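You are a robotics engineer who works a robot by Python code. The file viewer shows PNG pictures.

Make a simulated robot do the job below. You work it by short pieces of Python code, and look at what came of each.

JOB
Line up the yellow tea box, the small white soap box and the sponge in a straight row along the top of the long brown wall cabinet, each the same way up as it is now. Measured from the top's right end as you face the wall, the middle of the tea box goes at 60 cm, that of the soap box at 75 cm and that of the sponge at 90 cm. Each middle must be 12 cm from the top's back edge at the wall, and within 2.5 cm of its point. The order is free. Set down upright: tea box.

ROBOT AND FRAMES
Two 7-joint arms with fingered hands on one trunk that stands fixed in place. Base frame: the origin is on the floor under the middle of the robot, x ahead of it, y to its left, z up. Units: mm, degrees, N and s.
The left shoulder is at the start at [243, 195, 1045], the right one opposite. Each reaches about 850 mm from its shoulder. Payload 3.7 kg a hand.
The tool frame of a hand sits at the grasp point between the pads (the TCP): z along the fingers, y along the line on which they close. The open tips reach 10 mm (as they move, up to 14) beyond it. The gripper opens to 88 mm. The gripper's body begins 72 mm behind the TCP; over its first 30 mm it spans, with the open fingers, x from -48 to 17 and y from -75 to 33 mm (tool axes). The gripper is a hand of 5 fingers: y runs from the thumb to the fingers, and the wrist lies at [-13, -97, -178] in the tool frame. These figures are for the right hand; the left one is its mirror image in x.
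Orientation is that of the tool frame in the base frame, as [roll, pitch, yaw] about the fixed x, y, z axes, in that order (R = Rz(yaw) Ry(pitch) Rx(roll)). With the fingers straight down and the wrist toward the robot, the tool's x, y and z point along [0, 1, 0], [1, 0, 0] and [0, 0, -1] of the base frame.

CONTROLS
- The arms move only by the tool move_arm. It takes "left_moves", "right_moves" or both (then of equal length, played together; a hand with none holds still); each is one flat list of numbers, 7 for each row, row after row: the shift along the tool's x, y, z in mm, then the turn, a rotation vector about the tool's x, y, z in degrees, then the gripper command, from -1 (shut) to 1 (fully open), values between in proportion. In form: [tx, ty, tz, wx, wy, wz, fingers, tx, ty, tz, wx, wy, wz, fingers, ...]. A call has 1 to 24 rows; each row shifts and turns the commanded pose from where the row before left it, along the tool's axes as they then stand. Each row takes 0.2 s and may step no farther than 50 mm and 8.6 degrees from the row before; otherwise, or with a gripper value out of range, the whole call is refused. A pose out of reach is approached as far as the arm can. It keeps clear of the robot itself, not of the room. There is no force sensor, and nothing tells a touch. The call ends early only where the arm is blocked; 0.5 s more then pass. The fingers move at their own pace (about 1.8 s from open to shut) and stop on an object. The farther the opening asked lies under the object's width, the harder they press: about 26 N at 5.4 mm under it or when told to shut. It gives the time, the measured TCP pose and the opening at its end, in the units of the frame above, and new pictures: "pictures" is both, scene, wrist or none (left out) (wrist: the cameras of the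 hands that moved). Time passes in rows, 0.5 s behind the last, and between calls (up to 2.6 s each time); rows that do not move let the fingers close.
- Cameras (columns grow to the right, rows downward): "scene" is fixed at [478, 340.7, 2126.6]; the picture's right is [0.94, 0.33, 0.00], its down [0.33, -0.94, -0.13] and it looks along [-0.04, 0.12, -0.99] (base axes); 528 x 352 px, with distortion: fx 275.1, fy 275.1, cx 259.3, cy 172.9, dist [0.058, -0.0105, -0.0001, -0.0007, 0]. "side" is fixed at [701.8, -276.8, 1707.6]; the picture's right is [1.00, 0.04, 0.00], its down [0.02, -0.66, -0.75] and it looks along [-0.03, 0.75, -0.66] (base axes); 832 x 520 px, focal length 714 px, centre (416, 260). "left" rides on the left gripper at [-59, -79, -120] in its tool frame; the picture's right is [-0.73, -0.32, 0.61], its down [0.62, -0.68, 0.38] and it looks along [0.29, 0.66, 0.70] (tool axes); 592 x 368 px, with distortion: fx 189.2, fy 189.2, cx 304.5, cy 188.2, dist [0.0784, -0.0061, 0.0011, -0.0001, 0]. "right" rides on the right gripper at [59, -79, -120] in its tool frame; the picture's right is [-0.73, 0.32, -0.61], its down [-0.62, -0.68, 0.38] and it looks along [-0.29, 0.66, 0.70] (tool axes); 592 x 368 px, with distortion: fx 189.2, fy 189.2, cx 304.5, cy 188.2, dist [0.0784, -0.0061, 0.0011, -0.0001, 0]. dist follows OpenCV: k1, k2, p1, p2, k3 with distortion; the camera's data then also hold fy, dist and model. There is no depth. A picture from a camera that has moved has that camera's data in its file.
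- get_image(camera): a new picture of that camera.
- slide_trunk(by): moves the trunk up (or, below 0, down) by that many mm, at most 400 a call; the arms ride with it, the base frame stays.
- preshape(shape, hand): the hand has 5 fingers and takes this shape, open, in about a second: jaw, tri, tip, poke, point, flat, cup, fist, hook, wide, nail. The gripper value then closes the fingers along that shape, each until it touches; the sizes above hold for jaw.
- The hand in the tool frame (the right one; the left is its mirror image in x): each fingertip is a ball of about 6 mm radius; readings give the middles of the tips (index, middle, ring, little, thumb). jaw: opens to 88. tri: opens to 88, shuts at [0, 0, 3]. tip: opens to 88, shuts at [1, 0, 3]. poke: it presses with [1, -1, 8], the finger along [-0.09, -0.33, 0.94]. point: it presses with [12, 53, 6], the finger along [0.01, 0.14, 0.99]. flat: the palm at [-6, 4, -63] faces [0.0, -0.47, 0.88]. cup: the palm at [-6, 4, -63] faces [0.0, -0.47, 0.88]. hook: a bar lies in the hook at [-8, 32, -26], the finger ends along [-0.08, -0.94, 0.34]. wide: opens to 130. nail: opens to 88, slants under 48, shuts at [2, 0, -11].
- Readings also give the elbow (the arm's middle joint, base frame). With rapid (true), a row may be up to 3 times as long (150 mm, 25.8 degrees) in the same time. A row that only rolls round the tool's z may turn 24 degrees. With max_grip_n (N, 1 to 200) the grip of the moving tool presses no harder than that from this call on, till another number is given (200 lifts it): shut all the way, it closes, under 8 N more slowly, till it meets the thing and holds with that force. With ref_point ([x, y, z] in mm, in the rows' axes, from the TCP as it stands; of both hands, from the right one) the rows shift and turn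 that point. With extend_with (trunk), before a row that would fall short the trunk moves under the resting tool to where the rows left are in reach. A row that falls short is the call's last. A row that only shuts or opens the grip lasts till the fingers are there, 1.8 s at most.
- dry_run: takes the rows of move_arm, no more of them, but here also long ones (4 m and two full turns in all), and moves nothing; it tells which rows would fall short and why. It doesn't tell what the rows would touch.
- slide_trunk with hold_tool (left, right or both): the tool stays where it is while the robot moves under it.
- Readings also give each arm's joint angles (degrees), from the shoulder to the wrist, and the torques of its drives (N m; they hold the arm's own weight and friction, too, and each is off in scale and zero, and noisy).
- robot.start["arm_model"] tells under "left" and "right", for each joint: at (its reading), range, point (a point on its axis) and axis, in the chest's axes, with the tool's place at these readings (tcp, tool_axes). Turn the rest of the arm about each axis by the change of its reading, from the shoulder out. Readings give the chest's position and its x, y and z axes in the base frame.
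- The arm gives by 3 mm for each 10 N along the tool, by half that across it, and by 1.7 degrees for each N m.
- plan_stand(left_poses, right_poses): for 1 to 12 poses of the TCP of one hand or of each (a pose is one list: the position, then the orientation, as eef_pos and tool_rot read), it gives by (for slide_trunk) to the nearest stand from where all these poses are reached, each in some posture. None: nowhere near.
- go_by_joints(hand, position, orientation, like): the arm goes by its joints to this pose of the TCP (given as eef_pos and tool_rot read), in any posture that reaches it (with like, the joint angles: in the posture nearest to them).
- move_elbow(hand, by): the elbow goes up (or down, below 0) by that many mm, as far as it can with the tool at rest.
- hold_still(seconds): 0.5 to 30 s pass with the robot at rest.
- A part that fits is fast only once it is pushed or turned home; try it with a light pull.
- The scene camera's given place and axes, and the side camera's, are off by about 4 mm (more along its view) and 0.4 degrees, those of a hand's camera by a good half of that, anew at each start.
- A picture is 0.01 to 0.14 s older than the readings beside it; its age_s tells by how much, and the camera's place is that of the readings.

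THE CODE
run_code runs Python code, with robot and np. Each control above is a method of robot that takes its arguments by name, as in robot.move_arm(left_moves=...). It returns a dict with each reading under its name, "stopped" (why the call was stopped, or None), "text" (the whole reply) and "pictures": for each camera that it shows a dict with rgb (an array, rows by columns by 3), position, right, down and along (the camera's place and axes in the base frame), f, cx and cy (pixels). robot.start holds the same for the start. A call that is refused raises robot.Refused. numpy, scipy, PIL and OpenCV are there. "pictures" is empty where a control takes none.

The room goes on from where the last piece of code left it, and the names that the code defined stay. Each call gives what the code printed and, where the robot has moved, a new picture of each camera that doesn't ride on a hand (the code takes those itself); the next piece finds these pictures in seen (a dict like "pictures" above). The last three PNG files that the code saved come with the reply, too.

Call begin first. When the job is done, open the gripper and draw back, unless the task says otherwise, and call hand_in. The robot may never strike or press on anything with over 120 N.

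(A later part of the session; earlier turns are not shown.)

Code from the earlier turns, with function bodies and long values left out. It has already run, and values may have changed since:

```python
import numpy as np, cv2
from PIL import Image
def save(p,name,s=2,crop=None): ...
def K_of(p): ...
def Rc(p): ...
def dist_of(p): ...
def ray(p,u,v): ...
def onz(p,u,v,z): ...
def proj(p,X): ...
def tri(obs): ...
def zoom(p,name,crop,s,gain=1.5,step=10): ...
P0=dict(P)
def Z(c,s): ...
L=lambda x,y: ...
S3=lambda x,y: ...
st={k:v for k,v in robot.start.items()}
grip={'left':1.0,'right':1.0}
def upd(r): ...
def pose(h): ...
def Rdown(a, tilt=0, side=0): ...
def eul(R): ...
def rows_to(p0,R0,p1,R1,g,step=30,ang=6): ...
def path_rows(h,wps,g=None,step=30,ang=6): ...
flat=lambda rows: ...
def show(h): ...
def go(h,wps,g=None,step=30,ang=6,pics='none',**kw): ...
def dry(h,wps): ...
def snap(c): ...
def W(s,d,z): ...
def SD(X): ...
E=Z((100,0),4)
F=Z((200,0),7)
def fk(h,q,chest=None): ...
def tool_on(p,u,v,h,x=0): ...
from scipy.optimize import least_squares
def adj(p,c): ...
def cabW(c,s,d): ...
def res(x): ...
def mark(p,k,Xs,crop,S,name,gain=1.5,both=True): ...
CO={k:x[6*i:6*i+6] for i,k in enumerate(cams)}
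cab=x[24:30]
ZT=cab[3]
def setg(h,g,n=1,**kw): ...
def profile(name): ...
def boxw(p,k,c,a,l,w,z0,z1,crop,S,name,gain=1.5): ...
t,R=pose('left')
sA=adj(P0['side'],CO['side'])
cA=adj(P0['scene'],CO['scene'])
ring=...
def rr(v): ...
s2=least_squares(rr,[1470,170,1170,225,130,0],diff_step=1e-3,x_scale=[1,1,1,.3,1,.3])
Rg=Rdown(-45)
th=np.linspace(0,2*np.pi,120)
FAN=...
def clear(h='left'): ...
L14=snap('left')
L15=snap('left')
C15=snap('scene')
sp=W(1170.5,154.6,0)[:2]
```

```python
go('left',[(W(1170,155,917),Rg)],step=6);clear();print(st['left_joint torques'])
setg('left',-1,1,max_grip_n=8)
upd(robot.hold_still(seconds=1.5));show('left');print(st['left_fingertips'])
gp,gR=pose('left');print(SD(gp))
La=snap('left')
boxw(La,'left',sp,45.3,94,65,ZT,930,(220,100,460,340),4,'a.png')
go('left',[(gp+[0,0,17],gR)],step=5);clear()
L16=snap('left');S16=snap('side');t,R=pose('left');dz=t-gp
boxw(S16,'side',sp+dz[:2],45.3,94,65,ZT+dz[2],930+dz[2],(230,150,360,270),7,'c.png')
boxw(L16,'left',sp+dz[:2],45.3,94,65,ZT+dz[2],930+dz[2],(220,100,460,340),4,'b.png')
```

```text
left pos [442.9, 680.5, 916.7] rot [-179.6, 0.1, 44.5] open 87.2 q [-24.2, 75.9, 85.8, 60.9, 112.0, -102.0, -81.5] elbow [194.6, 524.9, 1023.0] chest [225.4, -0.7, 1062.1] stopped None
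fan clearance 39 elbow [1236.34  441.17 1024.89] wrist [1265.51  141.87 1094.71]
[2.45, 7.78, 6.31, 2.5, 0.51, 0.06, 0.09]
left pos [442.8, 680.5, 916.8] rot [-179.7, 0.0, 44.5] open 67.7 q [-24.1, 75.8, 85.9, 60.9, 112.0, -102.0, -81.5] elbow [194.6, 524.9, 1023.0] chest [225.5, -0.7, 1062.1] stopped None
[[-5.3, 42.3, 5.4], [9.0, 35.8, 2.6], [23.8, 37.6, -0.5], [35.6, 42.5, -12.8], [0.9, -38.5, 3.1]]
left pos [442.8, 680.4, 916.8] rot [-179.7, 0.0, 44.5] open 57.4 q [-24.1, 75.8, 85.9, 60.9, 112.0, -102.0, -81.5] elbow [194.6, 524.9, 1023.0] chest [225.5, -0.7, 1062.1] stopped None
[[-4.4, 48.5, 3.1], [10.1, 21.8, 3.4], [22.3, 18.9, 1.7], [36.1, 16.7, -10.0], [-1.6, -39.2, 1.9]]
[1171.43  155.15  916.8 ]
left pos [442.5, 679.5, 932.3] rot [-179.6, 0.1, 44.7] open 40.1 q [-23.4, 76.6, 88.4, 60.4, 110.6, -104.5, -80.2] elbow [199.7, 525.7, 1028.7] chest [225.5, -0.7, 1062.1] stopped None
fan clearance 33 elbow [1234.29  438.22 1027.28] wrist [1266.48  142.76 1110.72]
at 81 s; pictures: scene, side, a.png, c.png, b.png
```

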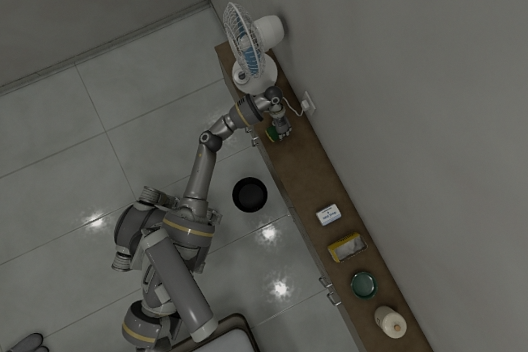

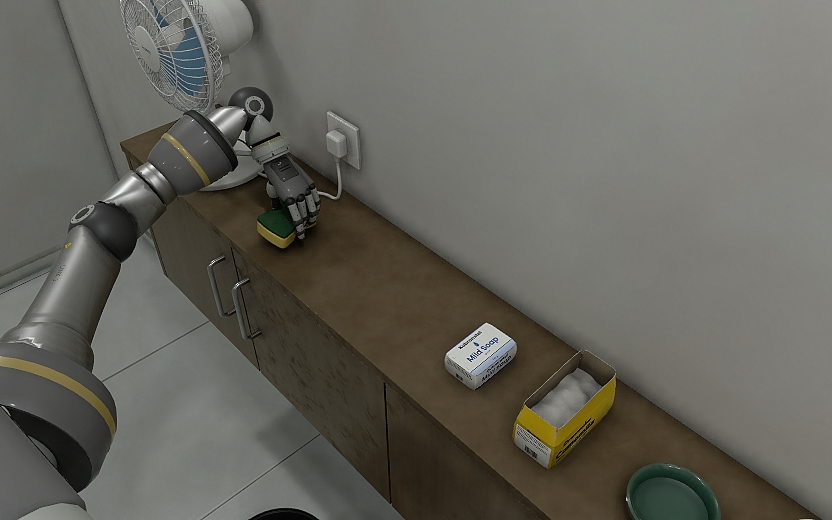

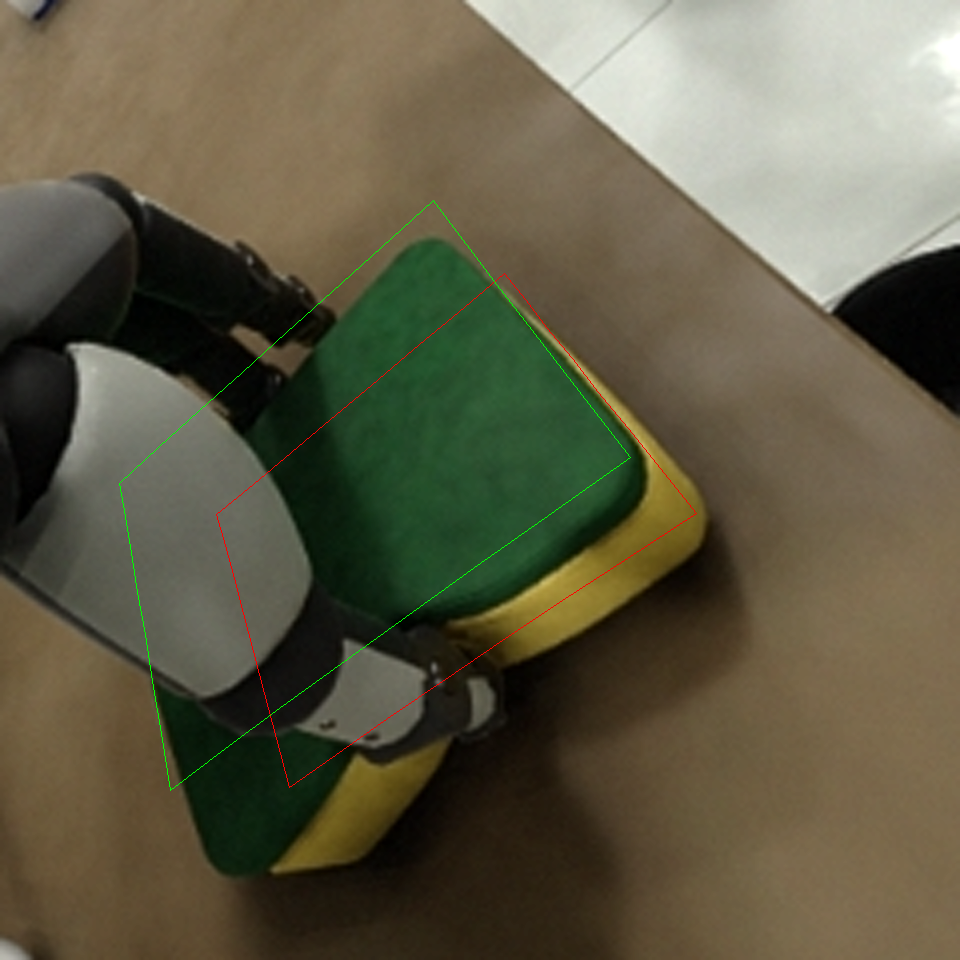

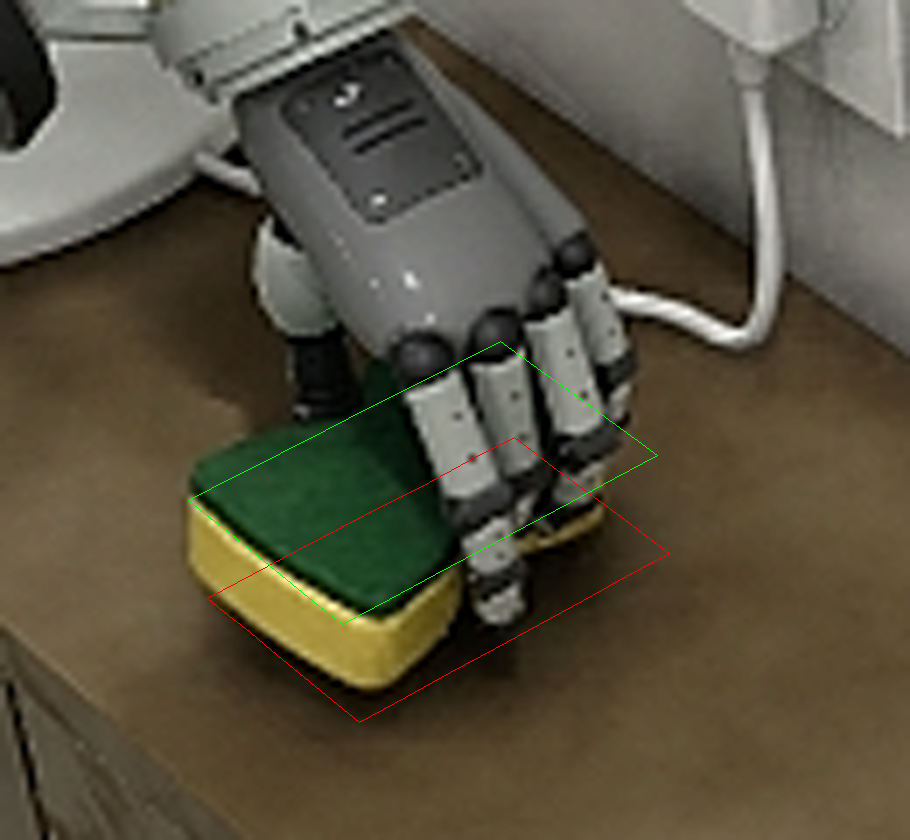

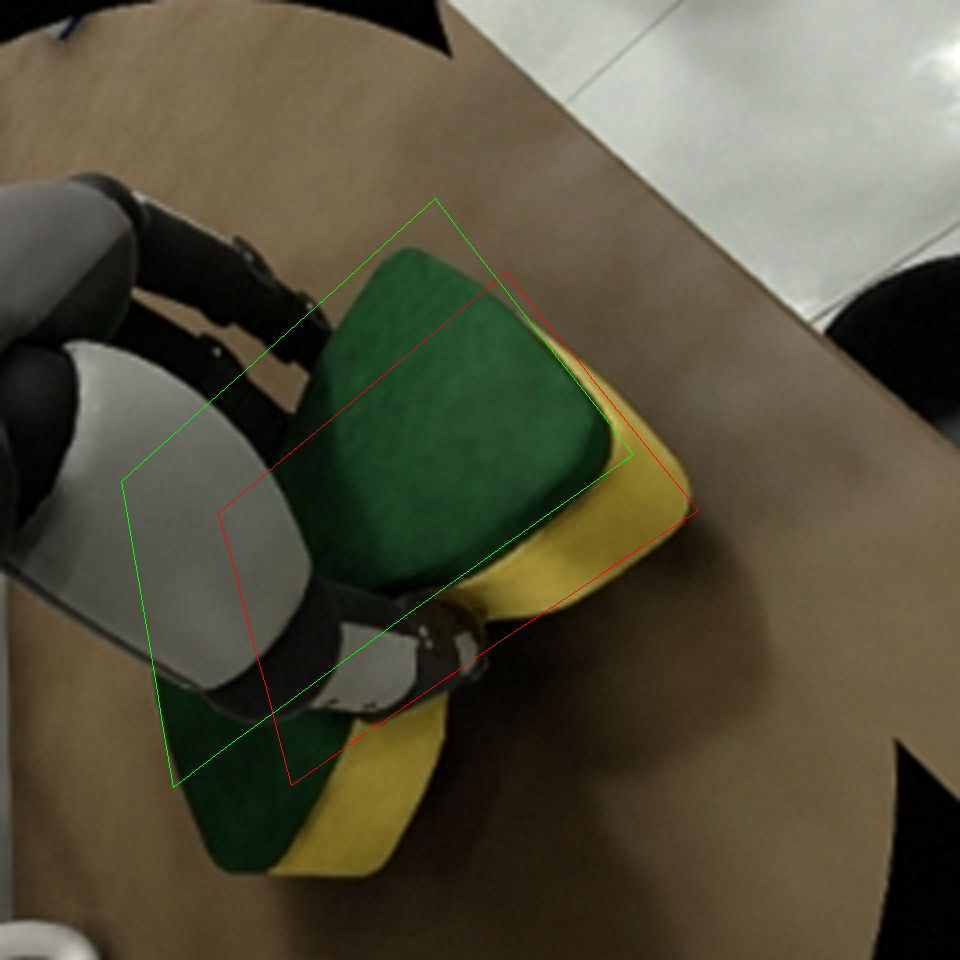

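```python
print(st['left_fingertips'])
upd(robot.hold_still(seconds=0.5));show('left');print(st['left_fingertips'])
L16=snap('left');S16=snap('side');t,R=pose('left');dz=t-gp
boxw(S16,'side',sp+dz[:2],45.3,94,65,ZT+dz[2],930+dz[2],(230,150,360,270),7,'c.png')
boxw(L16,'left',sp+dz[:2],45.3,94,65,ZT+dz[2],930+dz[2],(220,100,460,340),4,'b.png')
```

```text
[[-4.7, 37.6, 5.8], [10.9, 8.3, 6.3], [22.8, 18.4, 0.7], [35.2, 18.8, -10.2], [-3.8, -31.8, 2.3]]
left pos [442.7, 679.4, 932.3] rot [-179.7, 0.0, 44.5] open 32.8 q [-23.4, 76.7, 88.4, 60.4, 110.6, -104.5, -80.2] elbow [199.7, 525.7, 1028.7] chest [225.5, -0.7, 1062.1] stopped None
[[-4.4, 33.0, 4.1], [9.1, 6.8, 6.4], [23.8, 14.9, 0.5], [36.3, 14.1, -10.1], [-3.4, -29.1, 2.8]]
at 82 s; pictures: scene, side, c.png, b.png
```

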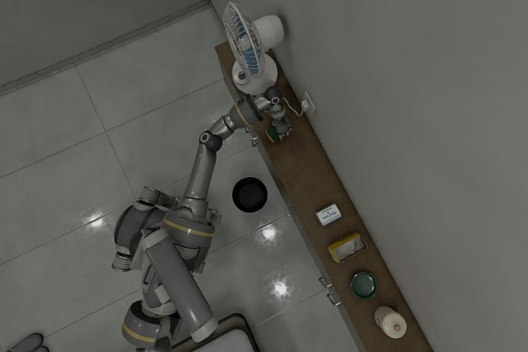

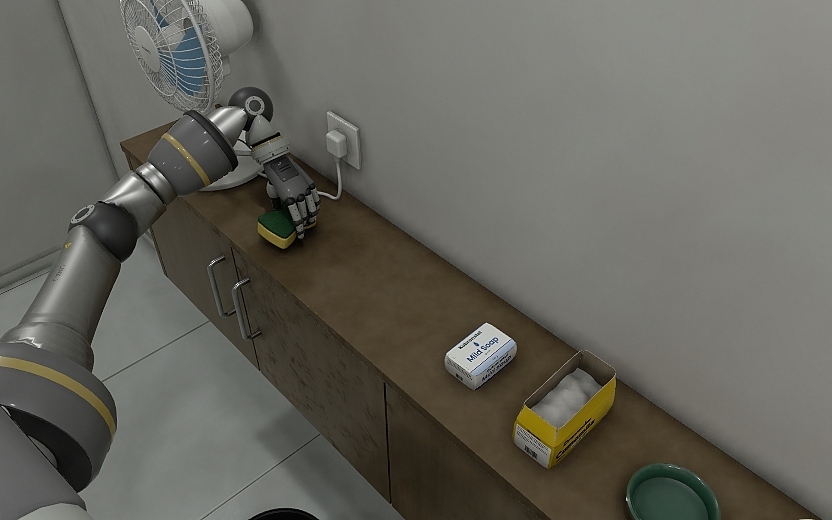

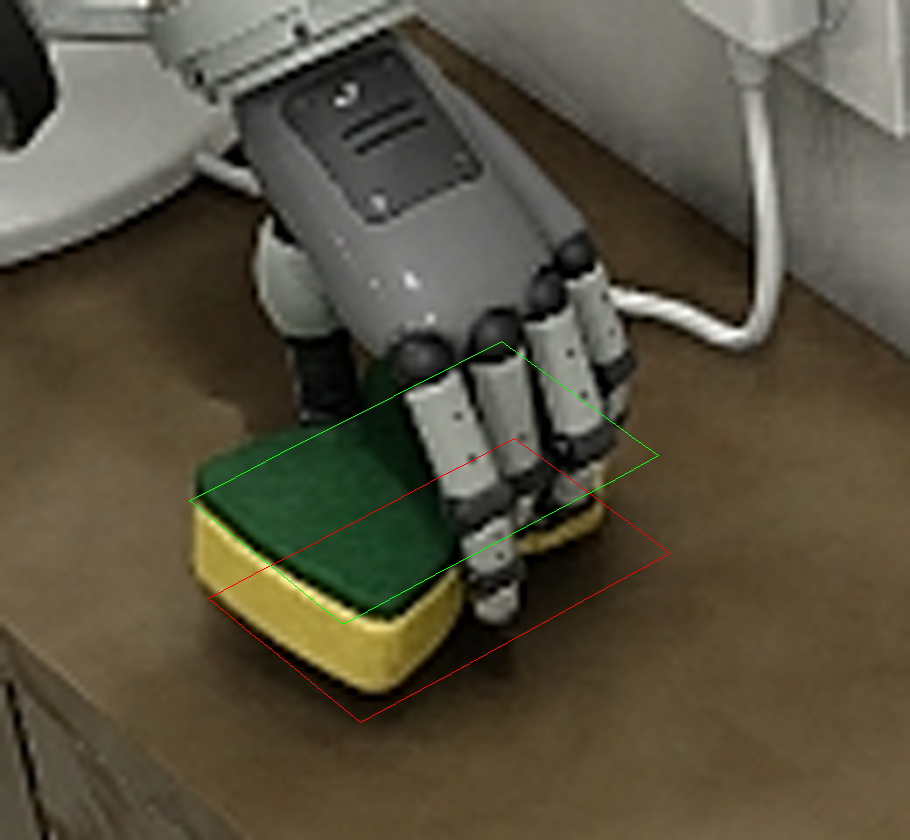

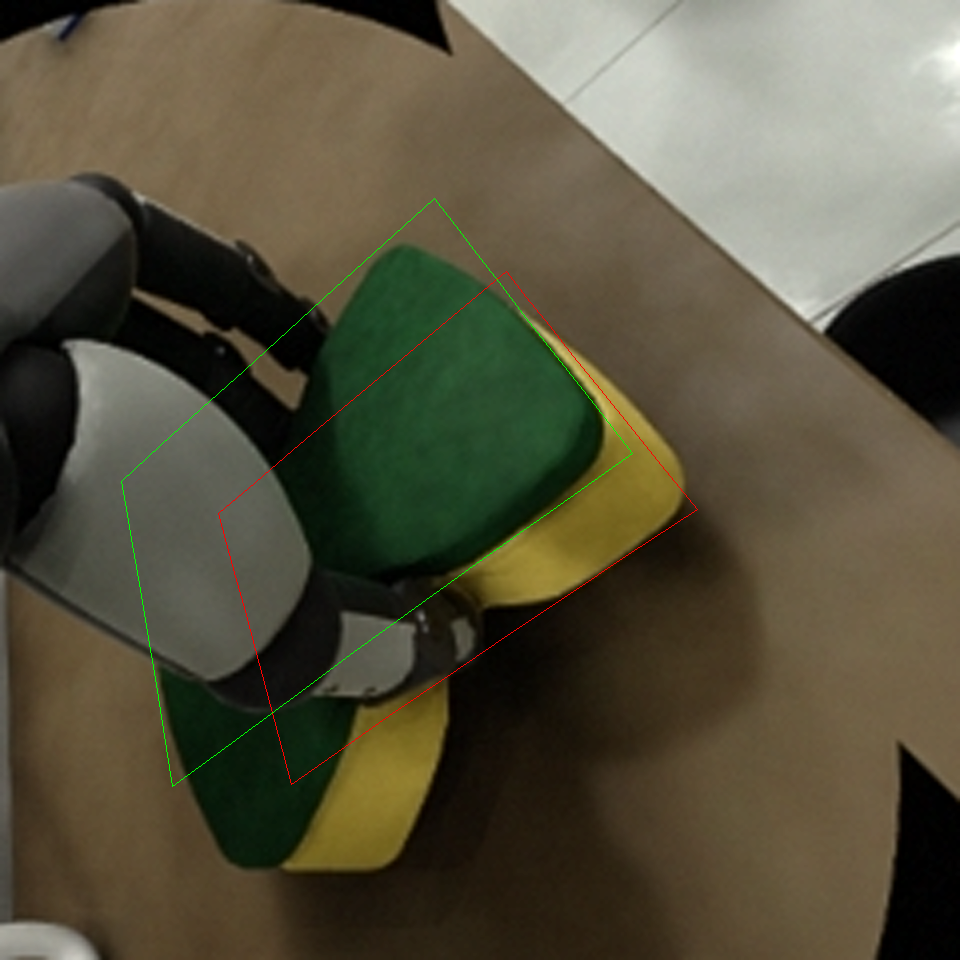

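```python
go('left',[(W(1120,150,934),gR),(W(898,120.5,934),gR)],step=20)
go('left',[(W(898,120.5,917),gR)],step=5)
print(st['left_fingertips'],SD(pose('left')[0]))
L17=snap('left');S17=snap('side')
boxw(S17,'side',W(900,120,0),44.9,94,65,ZT,930,(350,230,480,350),7,'c.png')
boxw(L17,'left',W(900,120,0),44.9,94,65,ZT,930,(220,100,460,340),4,'b.png')
```

```text
left pos [661.5, 513.0, 933.2] rot [-179.7, 0.0, 44.5] open 26.8 q [-24.1, 97.0, 72.1, 76.1, 120.5, -75.7, -54.5] elbow [304.6, 520.4, 1067.7] chest [225.3, -0.6, 1062.1] stopped None
left pos [661.5, 512.0, 920.0] rot [-179.7, -0.1, 44.5] open 26.8 q [-25.1, 96.2, 70.9, 77.4, 120.8, -73.3, -55.1] elbow [301.1, 522.6, 1065.4] chest [225.4, -0.8, 1062.1] stopped None
[[-3.4, 30.4, 3.7], [9.1, 6.8, 6.4], [23.5, 13.1, -0.6], [35.6, 10.8, -10.3], [-4.4, -27.6, 2.1]] [897.76 119.19 920.  ]
at 87 s; pictures: scene, side, c.png, b.png
```

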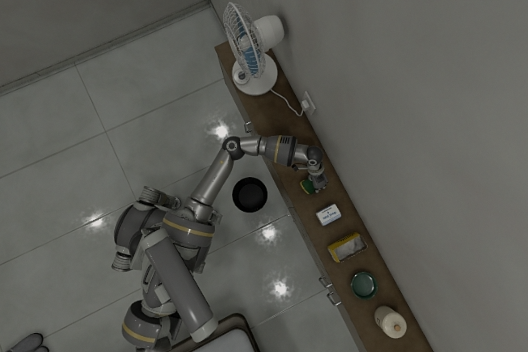

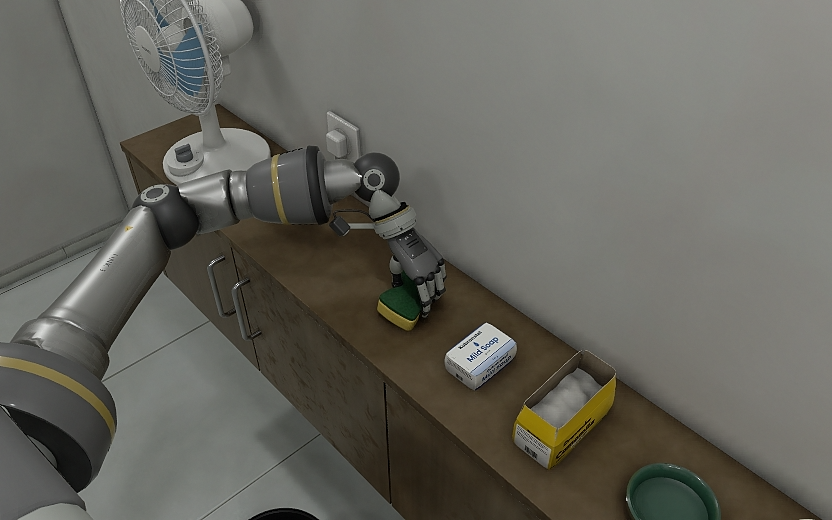

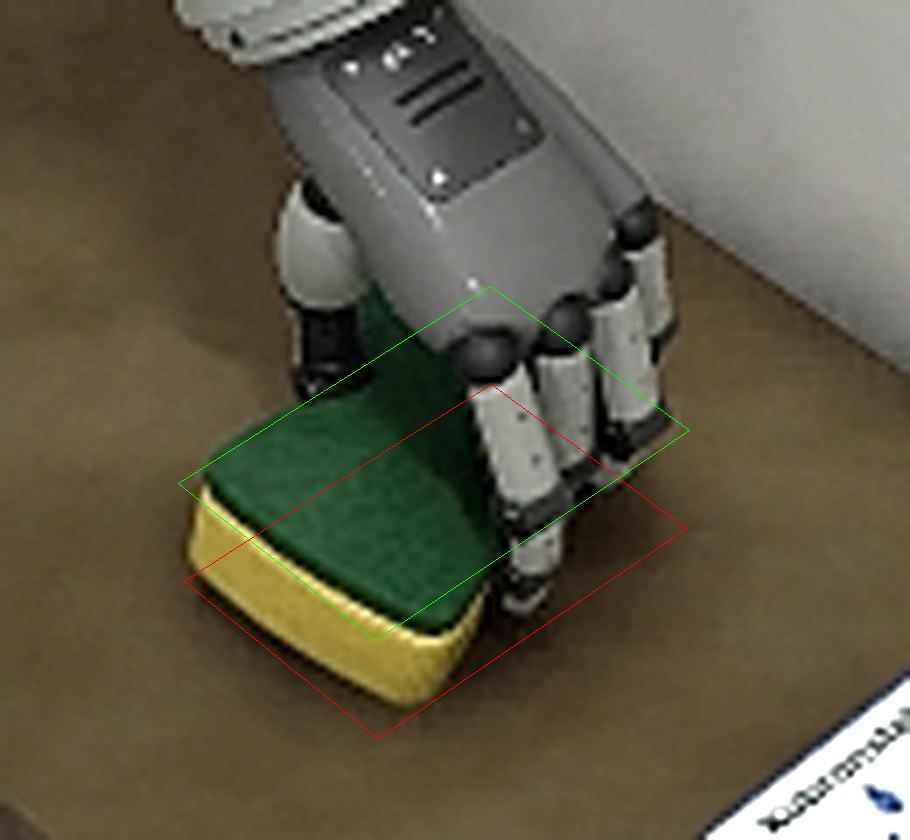

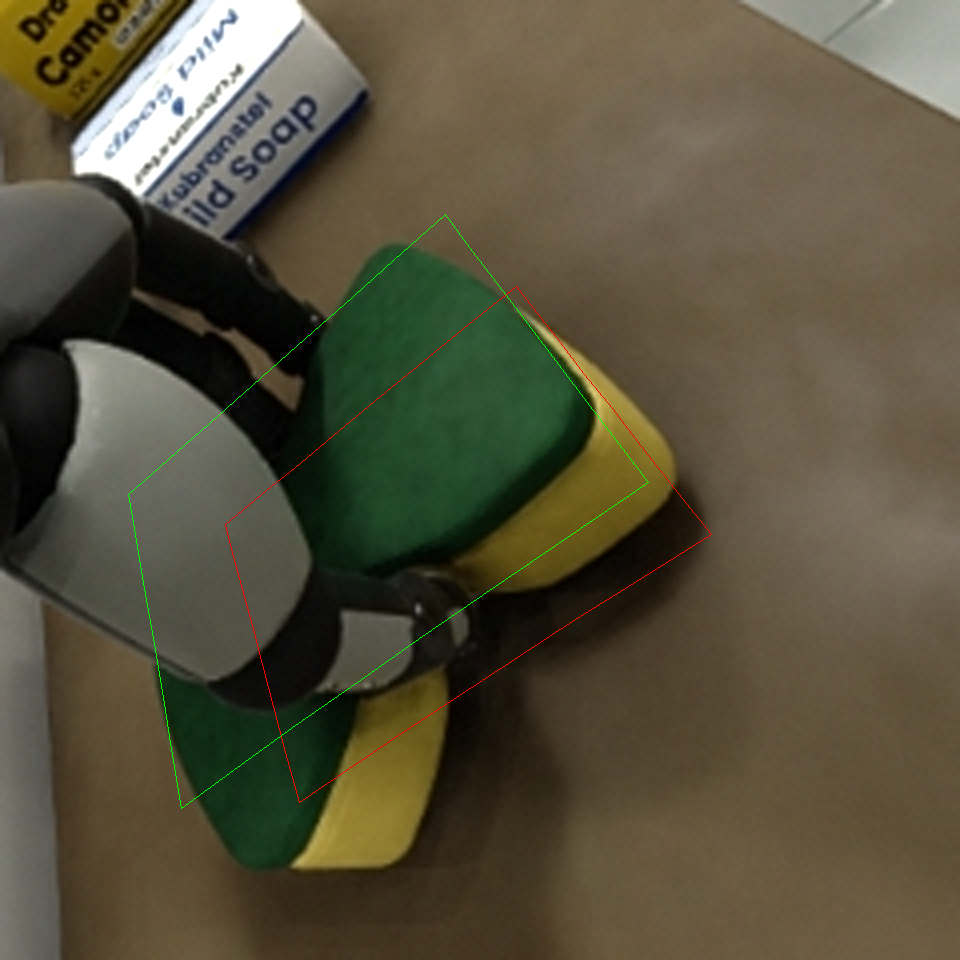

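```python
upd(robot.move_arm(left_moves=[0,0,1.5,0,0,0,-1]*2));show('left')
gs=np.linspace(-0.2,1,10)
upd(robot.move_arm(left_moves=flat([[0,0,0,0,0,0,g] for g in gs]+[[0,0,0,0,0,0,1]]*4)));grip['left']=1.0;show('left');print(st['left_fingertips'])
L18=snap('left')
boxw(L18,'left',W(900,120,0),44.9,94,65,ZT,930,(220,100,460,340),4,'a.png')
```

```text
left pos [660.6, 510.5, 915.7] rot [-179.8, -0.1, 44.5] open 26.8 q [-25.3, 96.1, 70.7, 77.5, 121.0, -72.9, -55.5] elbow [301.1, 522.6, 1065.4] chest [225.2, -1.0, 1062.2] stopped None
left pos [659.5, 512.1, 915.3] rot [-179.7, 0.0, 44.5] open 82.4 q [-25.4, 96.1, 70.6, 77.4, 121.0, -72.9, -55.6] elbow [301.1, 522.6, 1065.4] chest [225.5, -0.7, 1062.1] stopped None
[[-4.5, 46.2, 3.2], [10.3, 49.3, 3.7], [22.8, 49.6, 0.3], [35.7, 46.2, -14.9], [-0.5, -49.5, 0.9]]
at 97 s; pictures: scene, side, a.png
```

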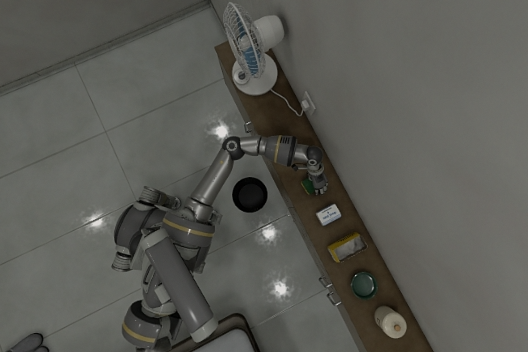

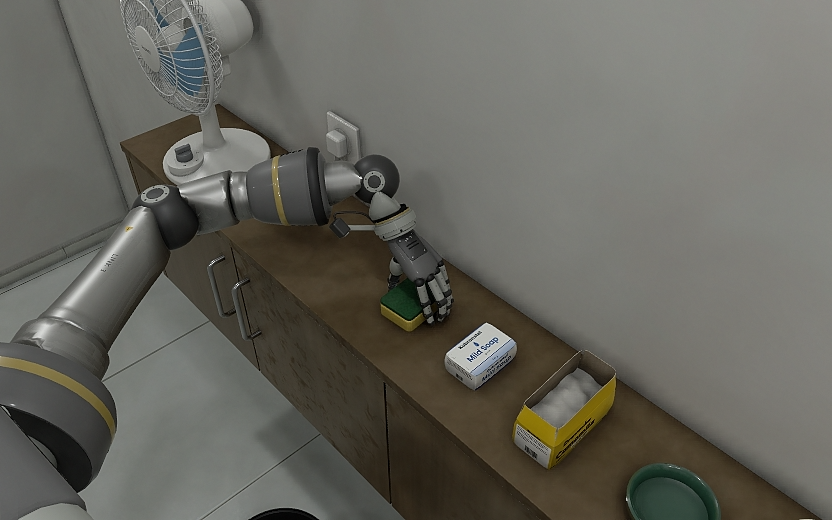

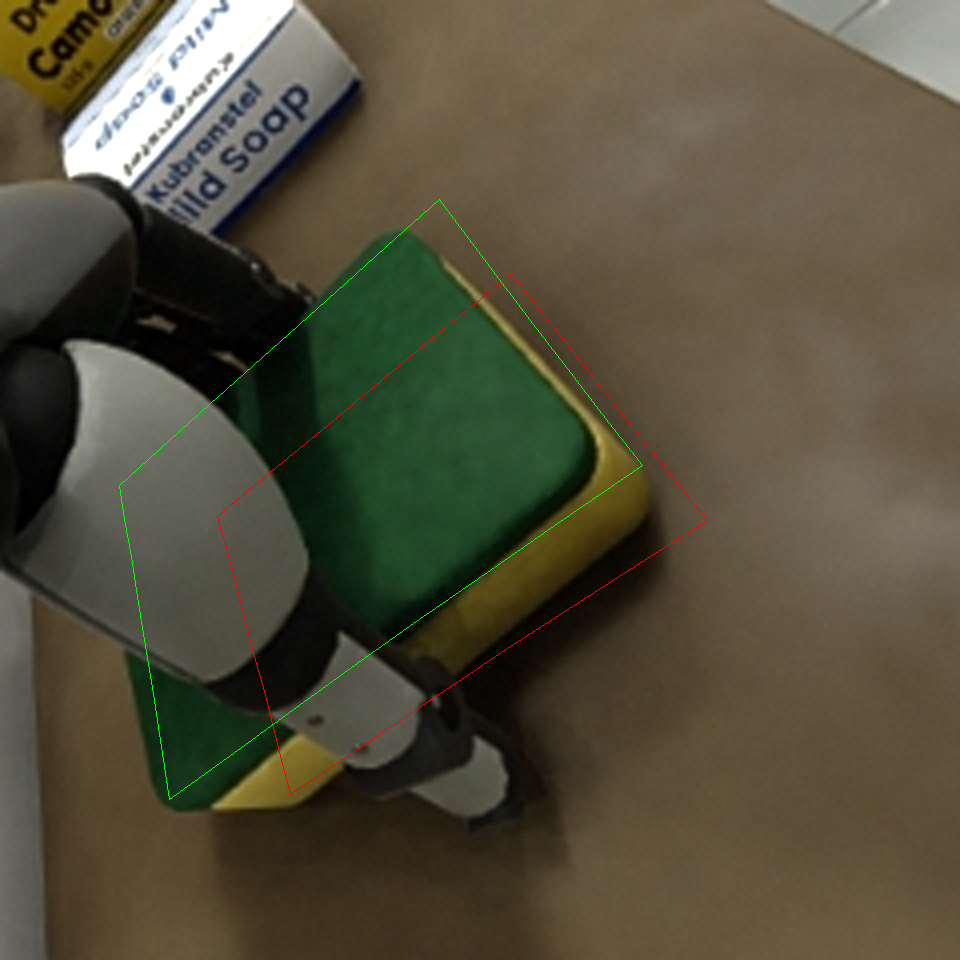

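```python
t,R=pose('left')
go('left',[(t+[0,0,90],R)],step=10)
L19=snap('left')
go('left',[(W(900,330,1100),Rdown(-20)),((450,380,1130),Rdown(-10))],step=25)
Lf=snap('left');Sf=snap('side');Cf=snap('scene')
def overlay(p,k,crop,S,name):
    pp=adj(p,CO[k]);im=cv2.resize(p['rgb'][crop[1]:crop[3],crop[0]:crop[2]],None,fx=S,fy=S,interpolation=cv2.INTER_CUBIC)
    im=np.clip(im*1.4,0,255).astype(np.uint8).copy()
    def pl(P_,col): cv2.polylines(im,[np.round((proj(pp,P_)-crop[:2]+.5)*S).astype(np.int32)],False,col,1)
    for s,l,w,z in((600,124,53,980),(750,92,57,933),(900,94,65,930)):
        pl([W(s+i*w/2,120+j*l/2,z) for i,j in((-1,-1),(1,-1),(1,1),(-1,1),(-1,-1))],(255,0,0))
        pl([W(s+25*np.cos(a),120+25*np.sin(a),z) for a in th],(255,0,255))
    for d in(0,cab[4]): pl([W(s,d,ZT) for s in np.linspace(450,1050,30)],(0,255,255))
    Image.fromarray(im).save(name)
overlay(Sf,'side',(360,250,650,480),4,'a.png');overlay(Cf,'scene',(280,155,390,280),8,'b.png');save(Lf,'c.png',2)
```

```text
left pos [660.3, 512.2, 1005.1] rot [-179.8, 0.0, 44.6] open 82.4 q [-16.0, 100.0, 73.8, 72.7, 119.1, -84.6, -50.3] elbow [316.8, 518.3, 1087.6] chest [225.5, -0.7, 1062.1] stopped None
left pos [450.0, 379.7, 1129.3] rot [-179.8, 0.0, 80.1] open 82.4 q [11.7, 84.9, 94.2, 123.6, 110.4, -111.8, 26.0] elbow [237.3, 531.0, 1050.2] chest [225.6, -0.7, 1062.1] stopped None
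at 102 s; pictures: scene, side, a.png, b.png, c.png
```

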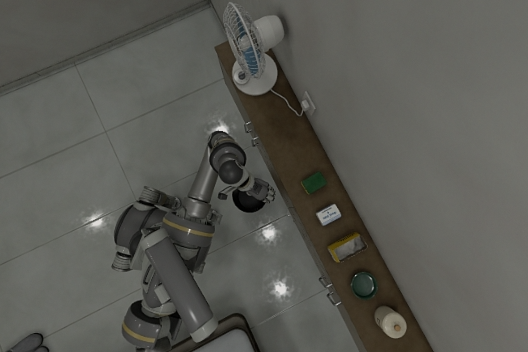

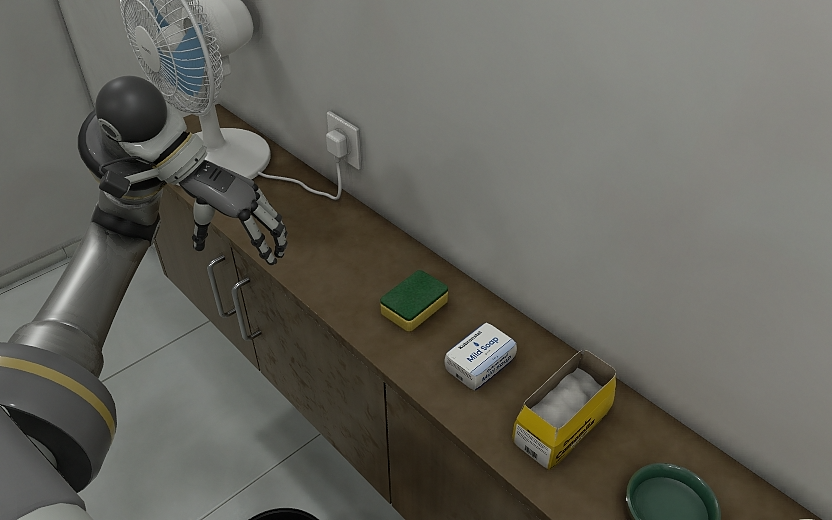

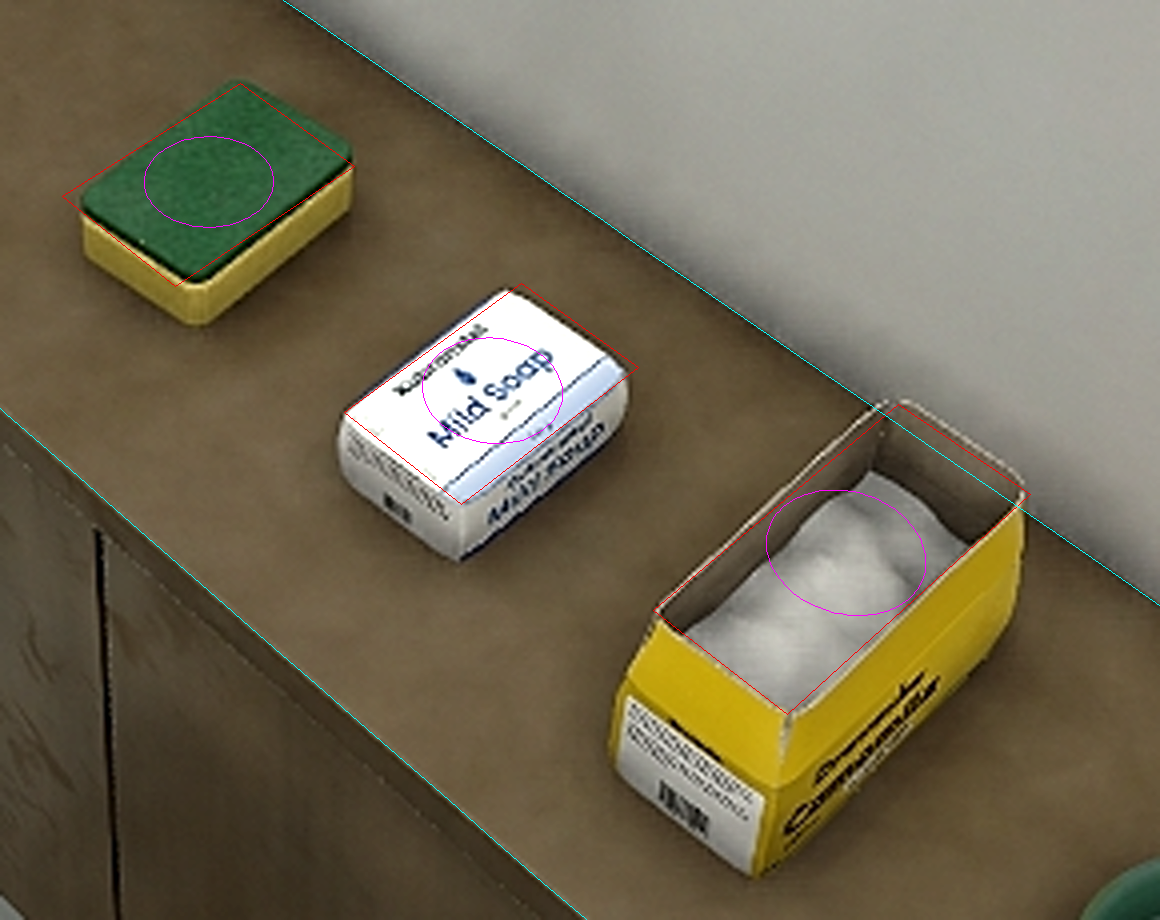

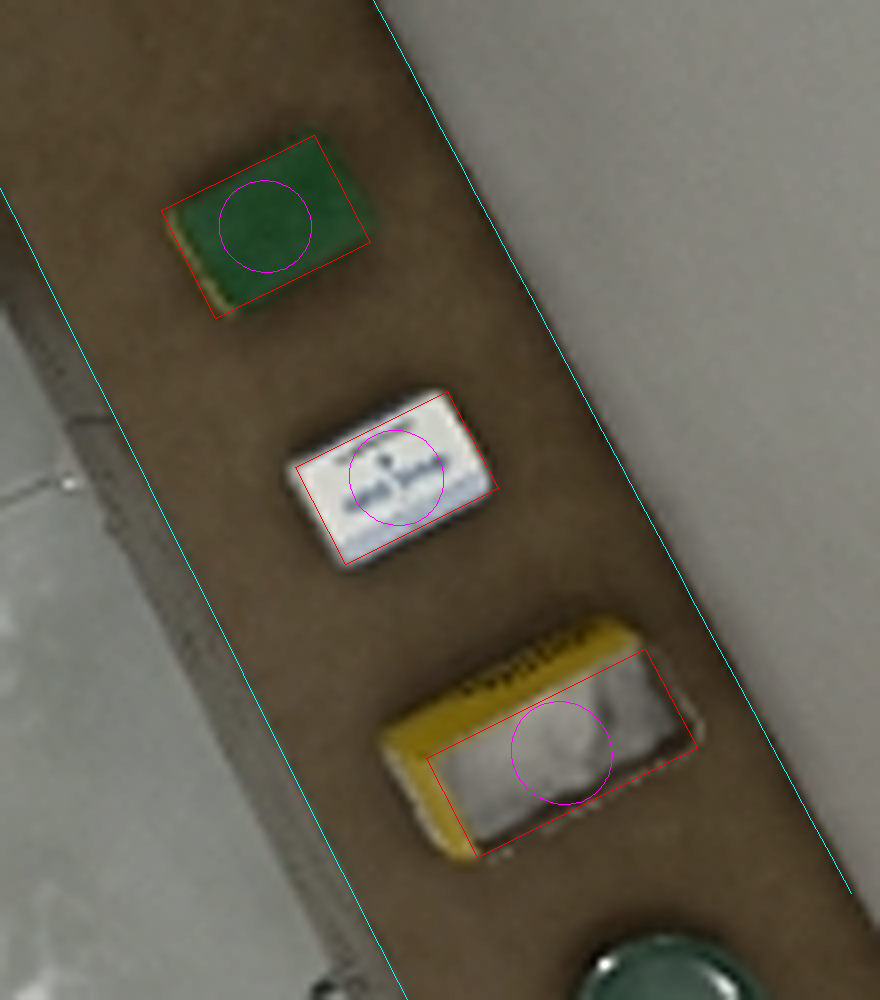

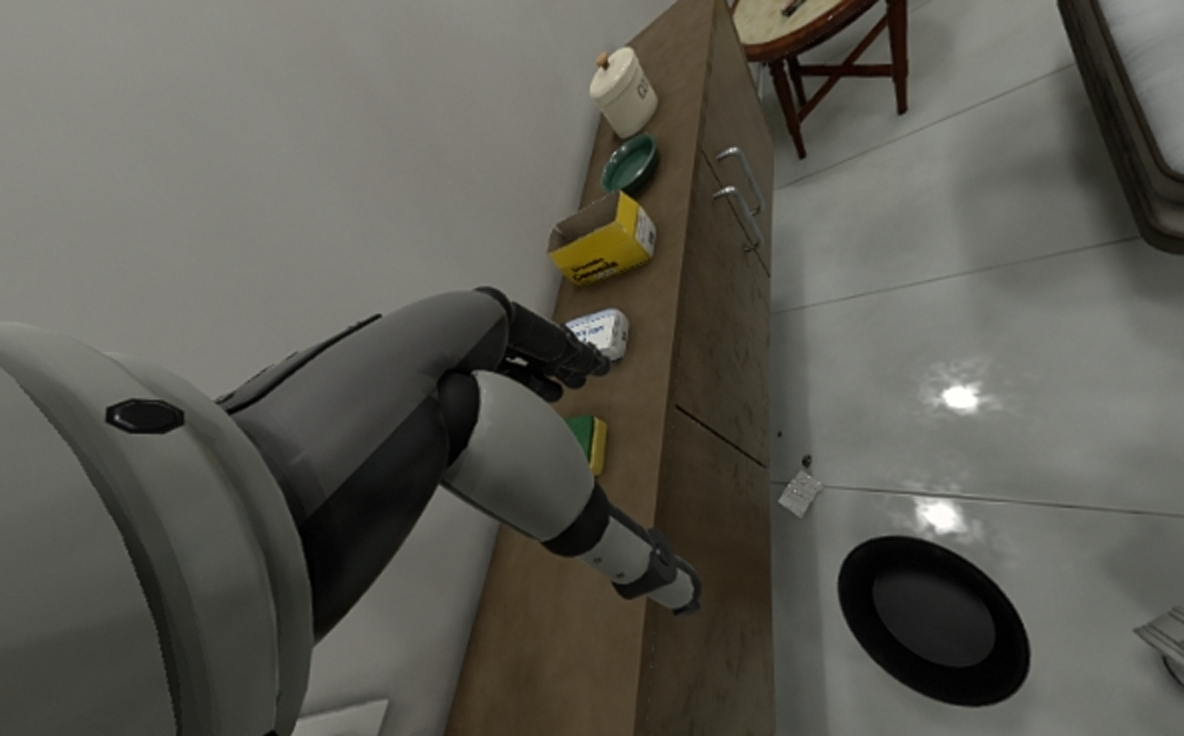

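Request:
hand_in()

```text
Handed in.
```

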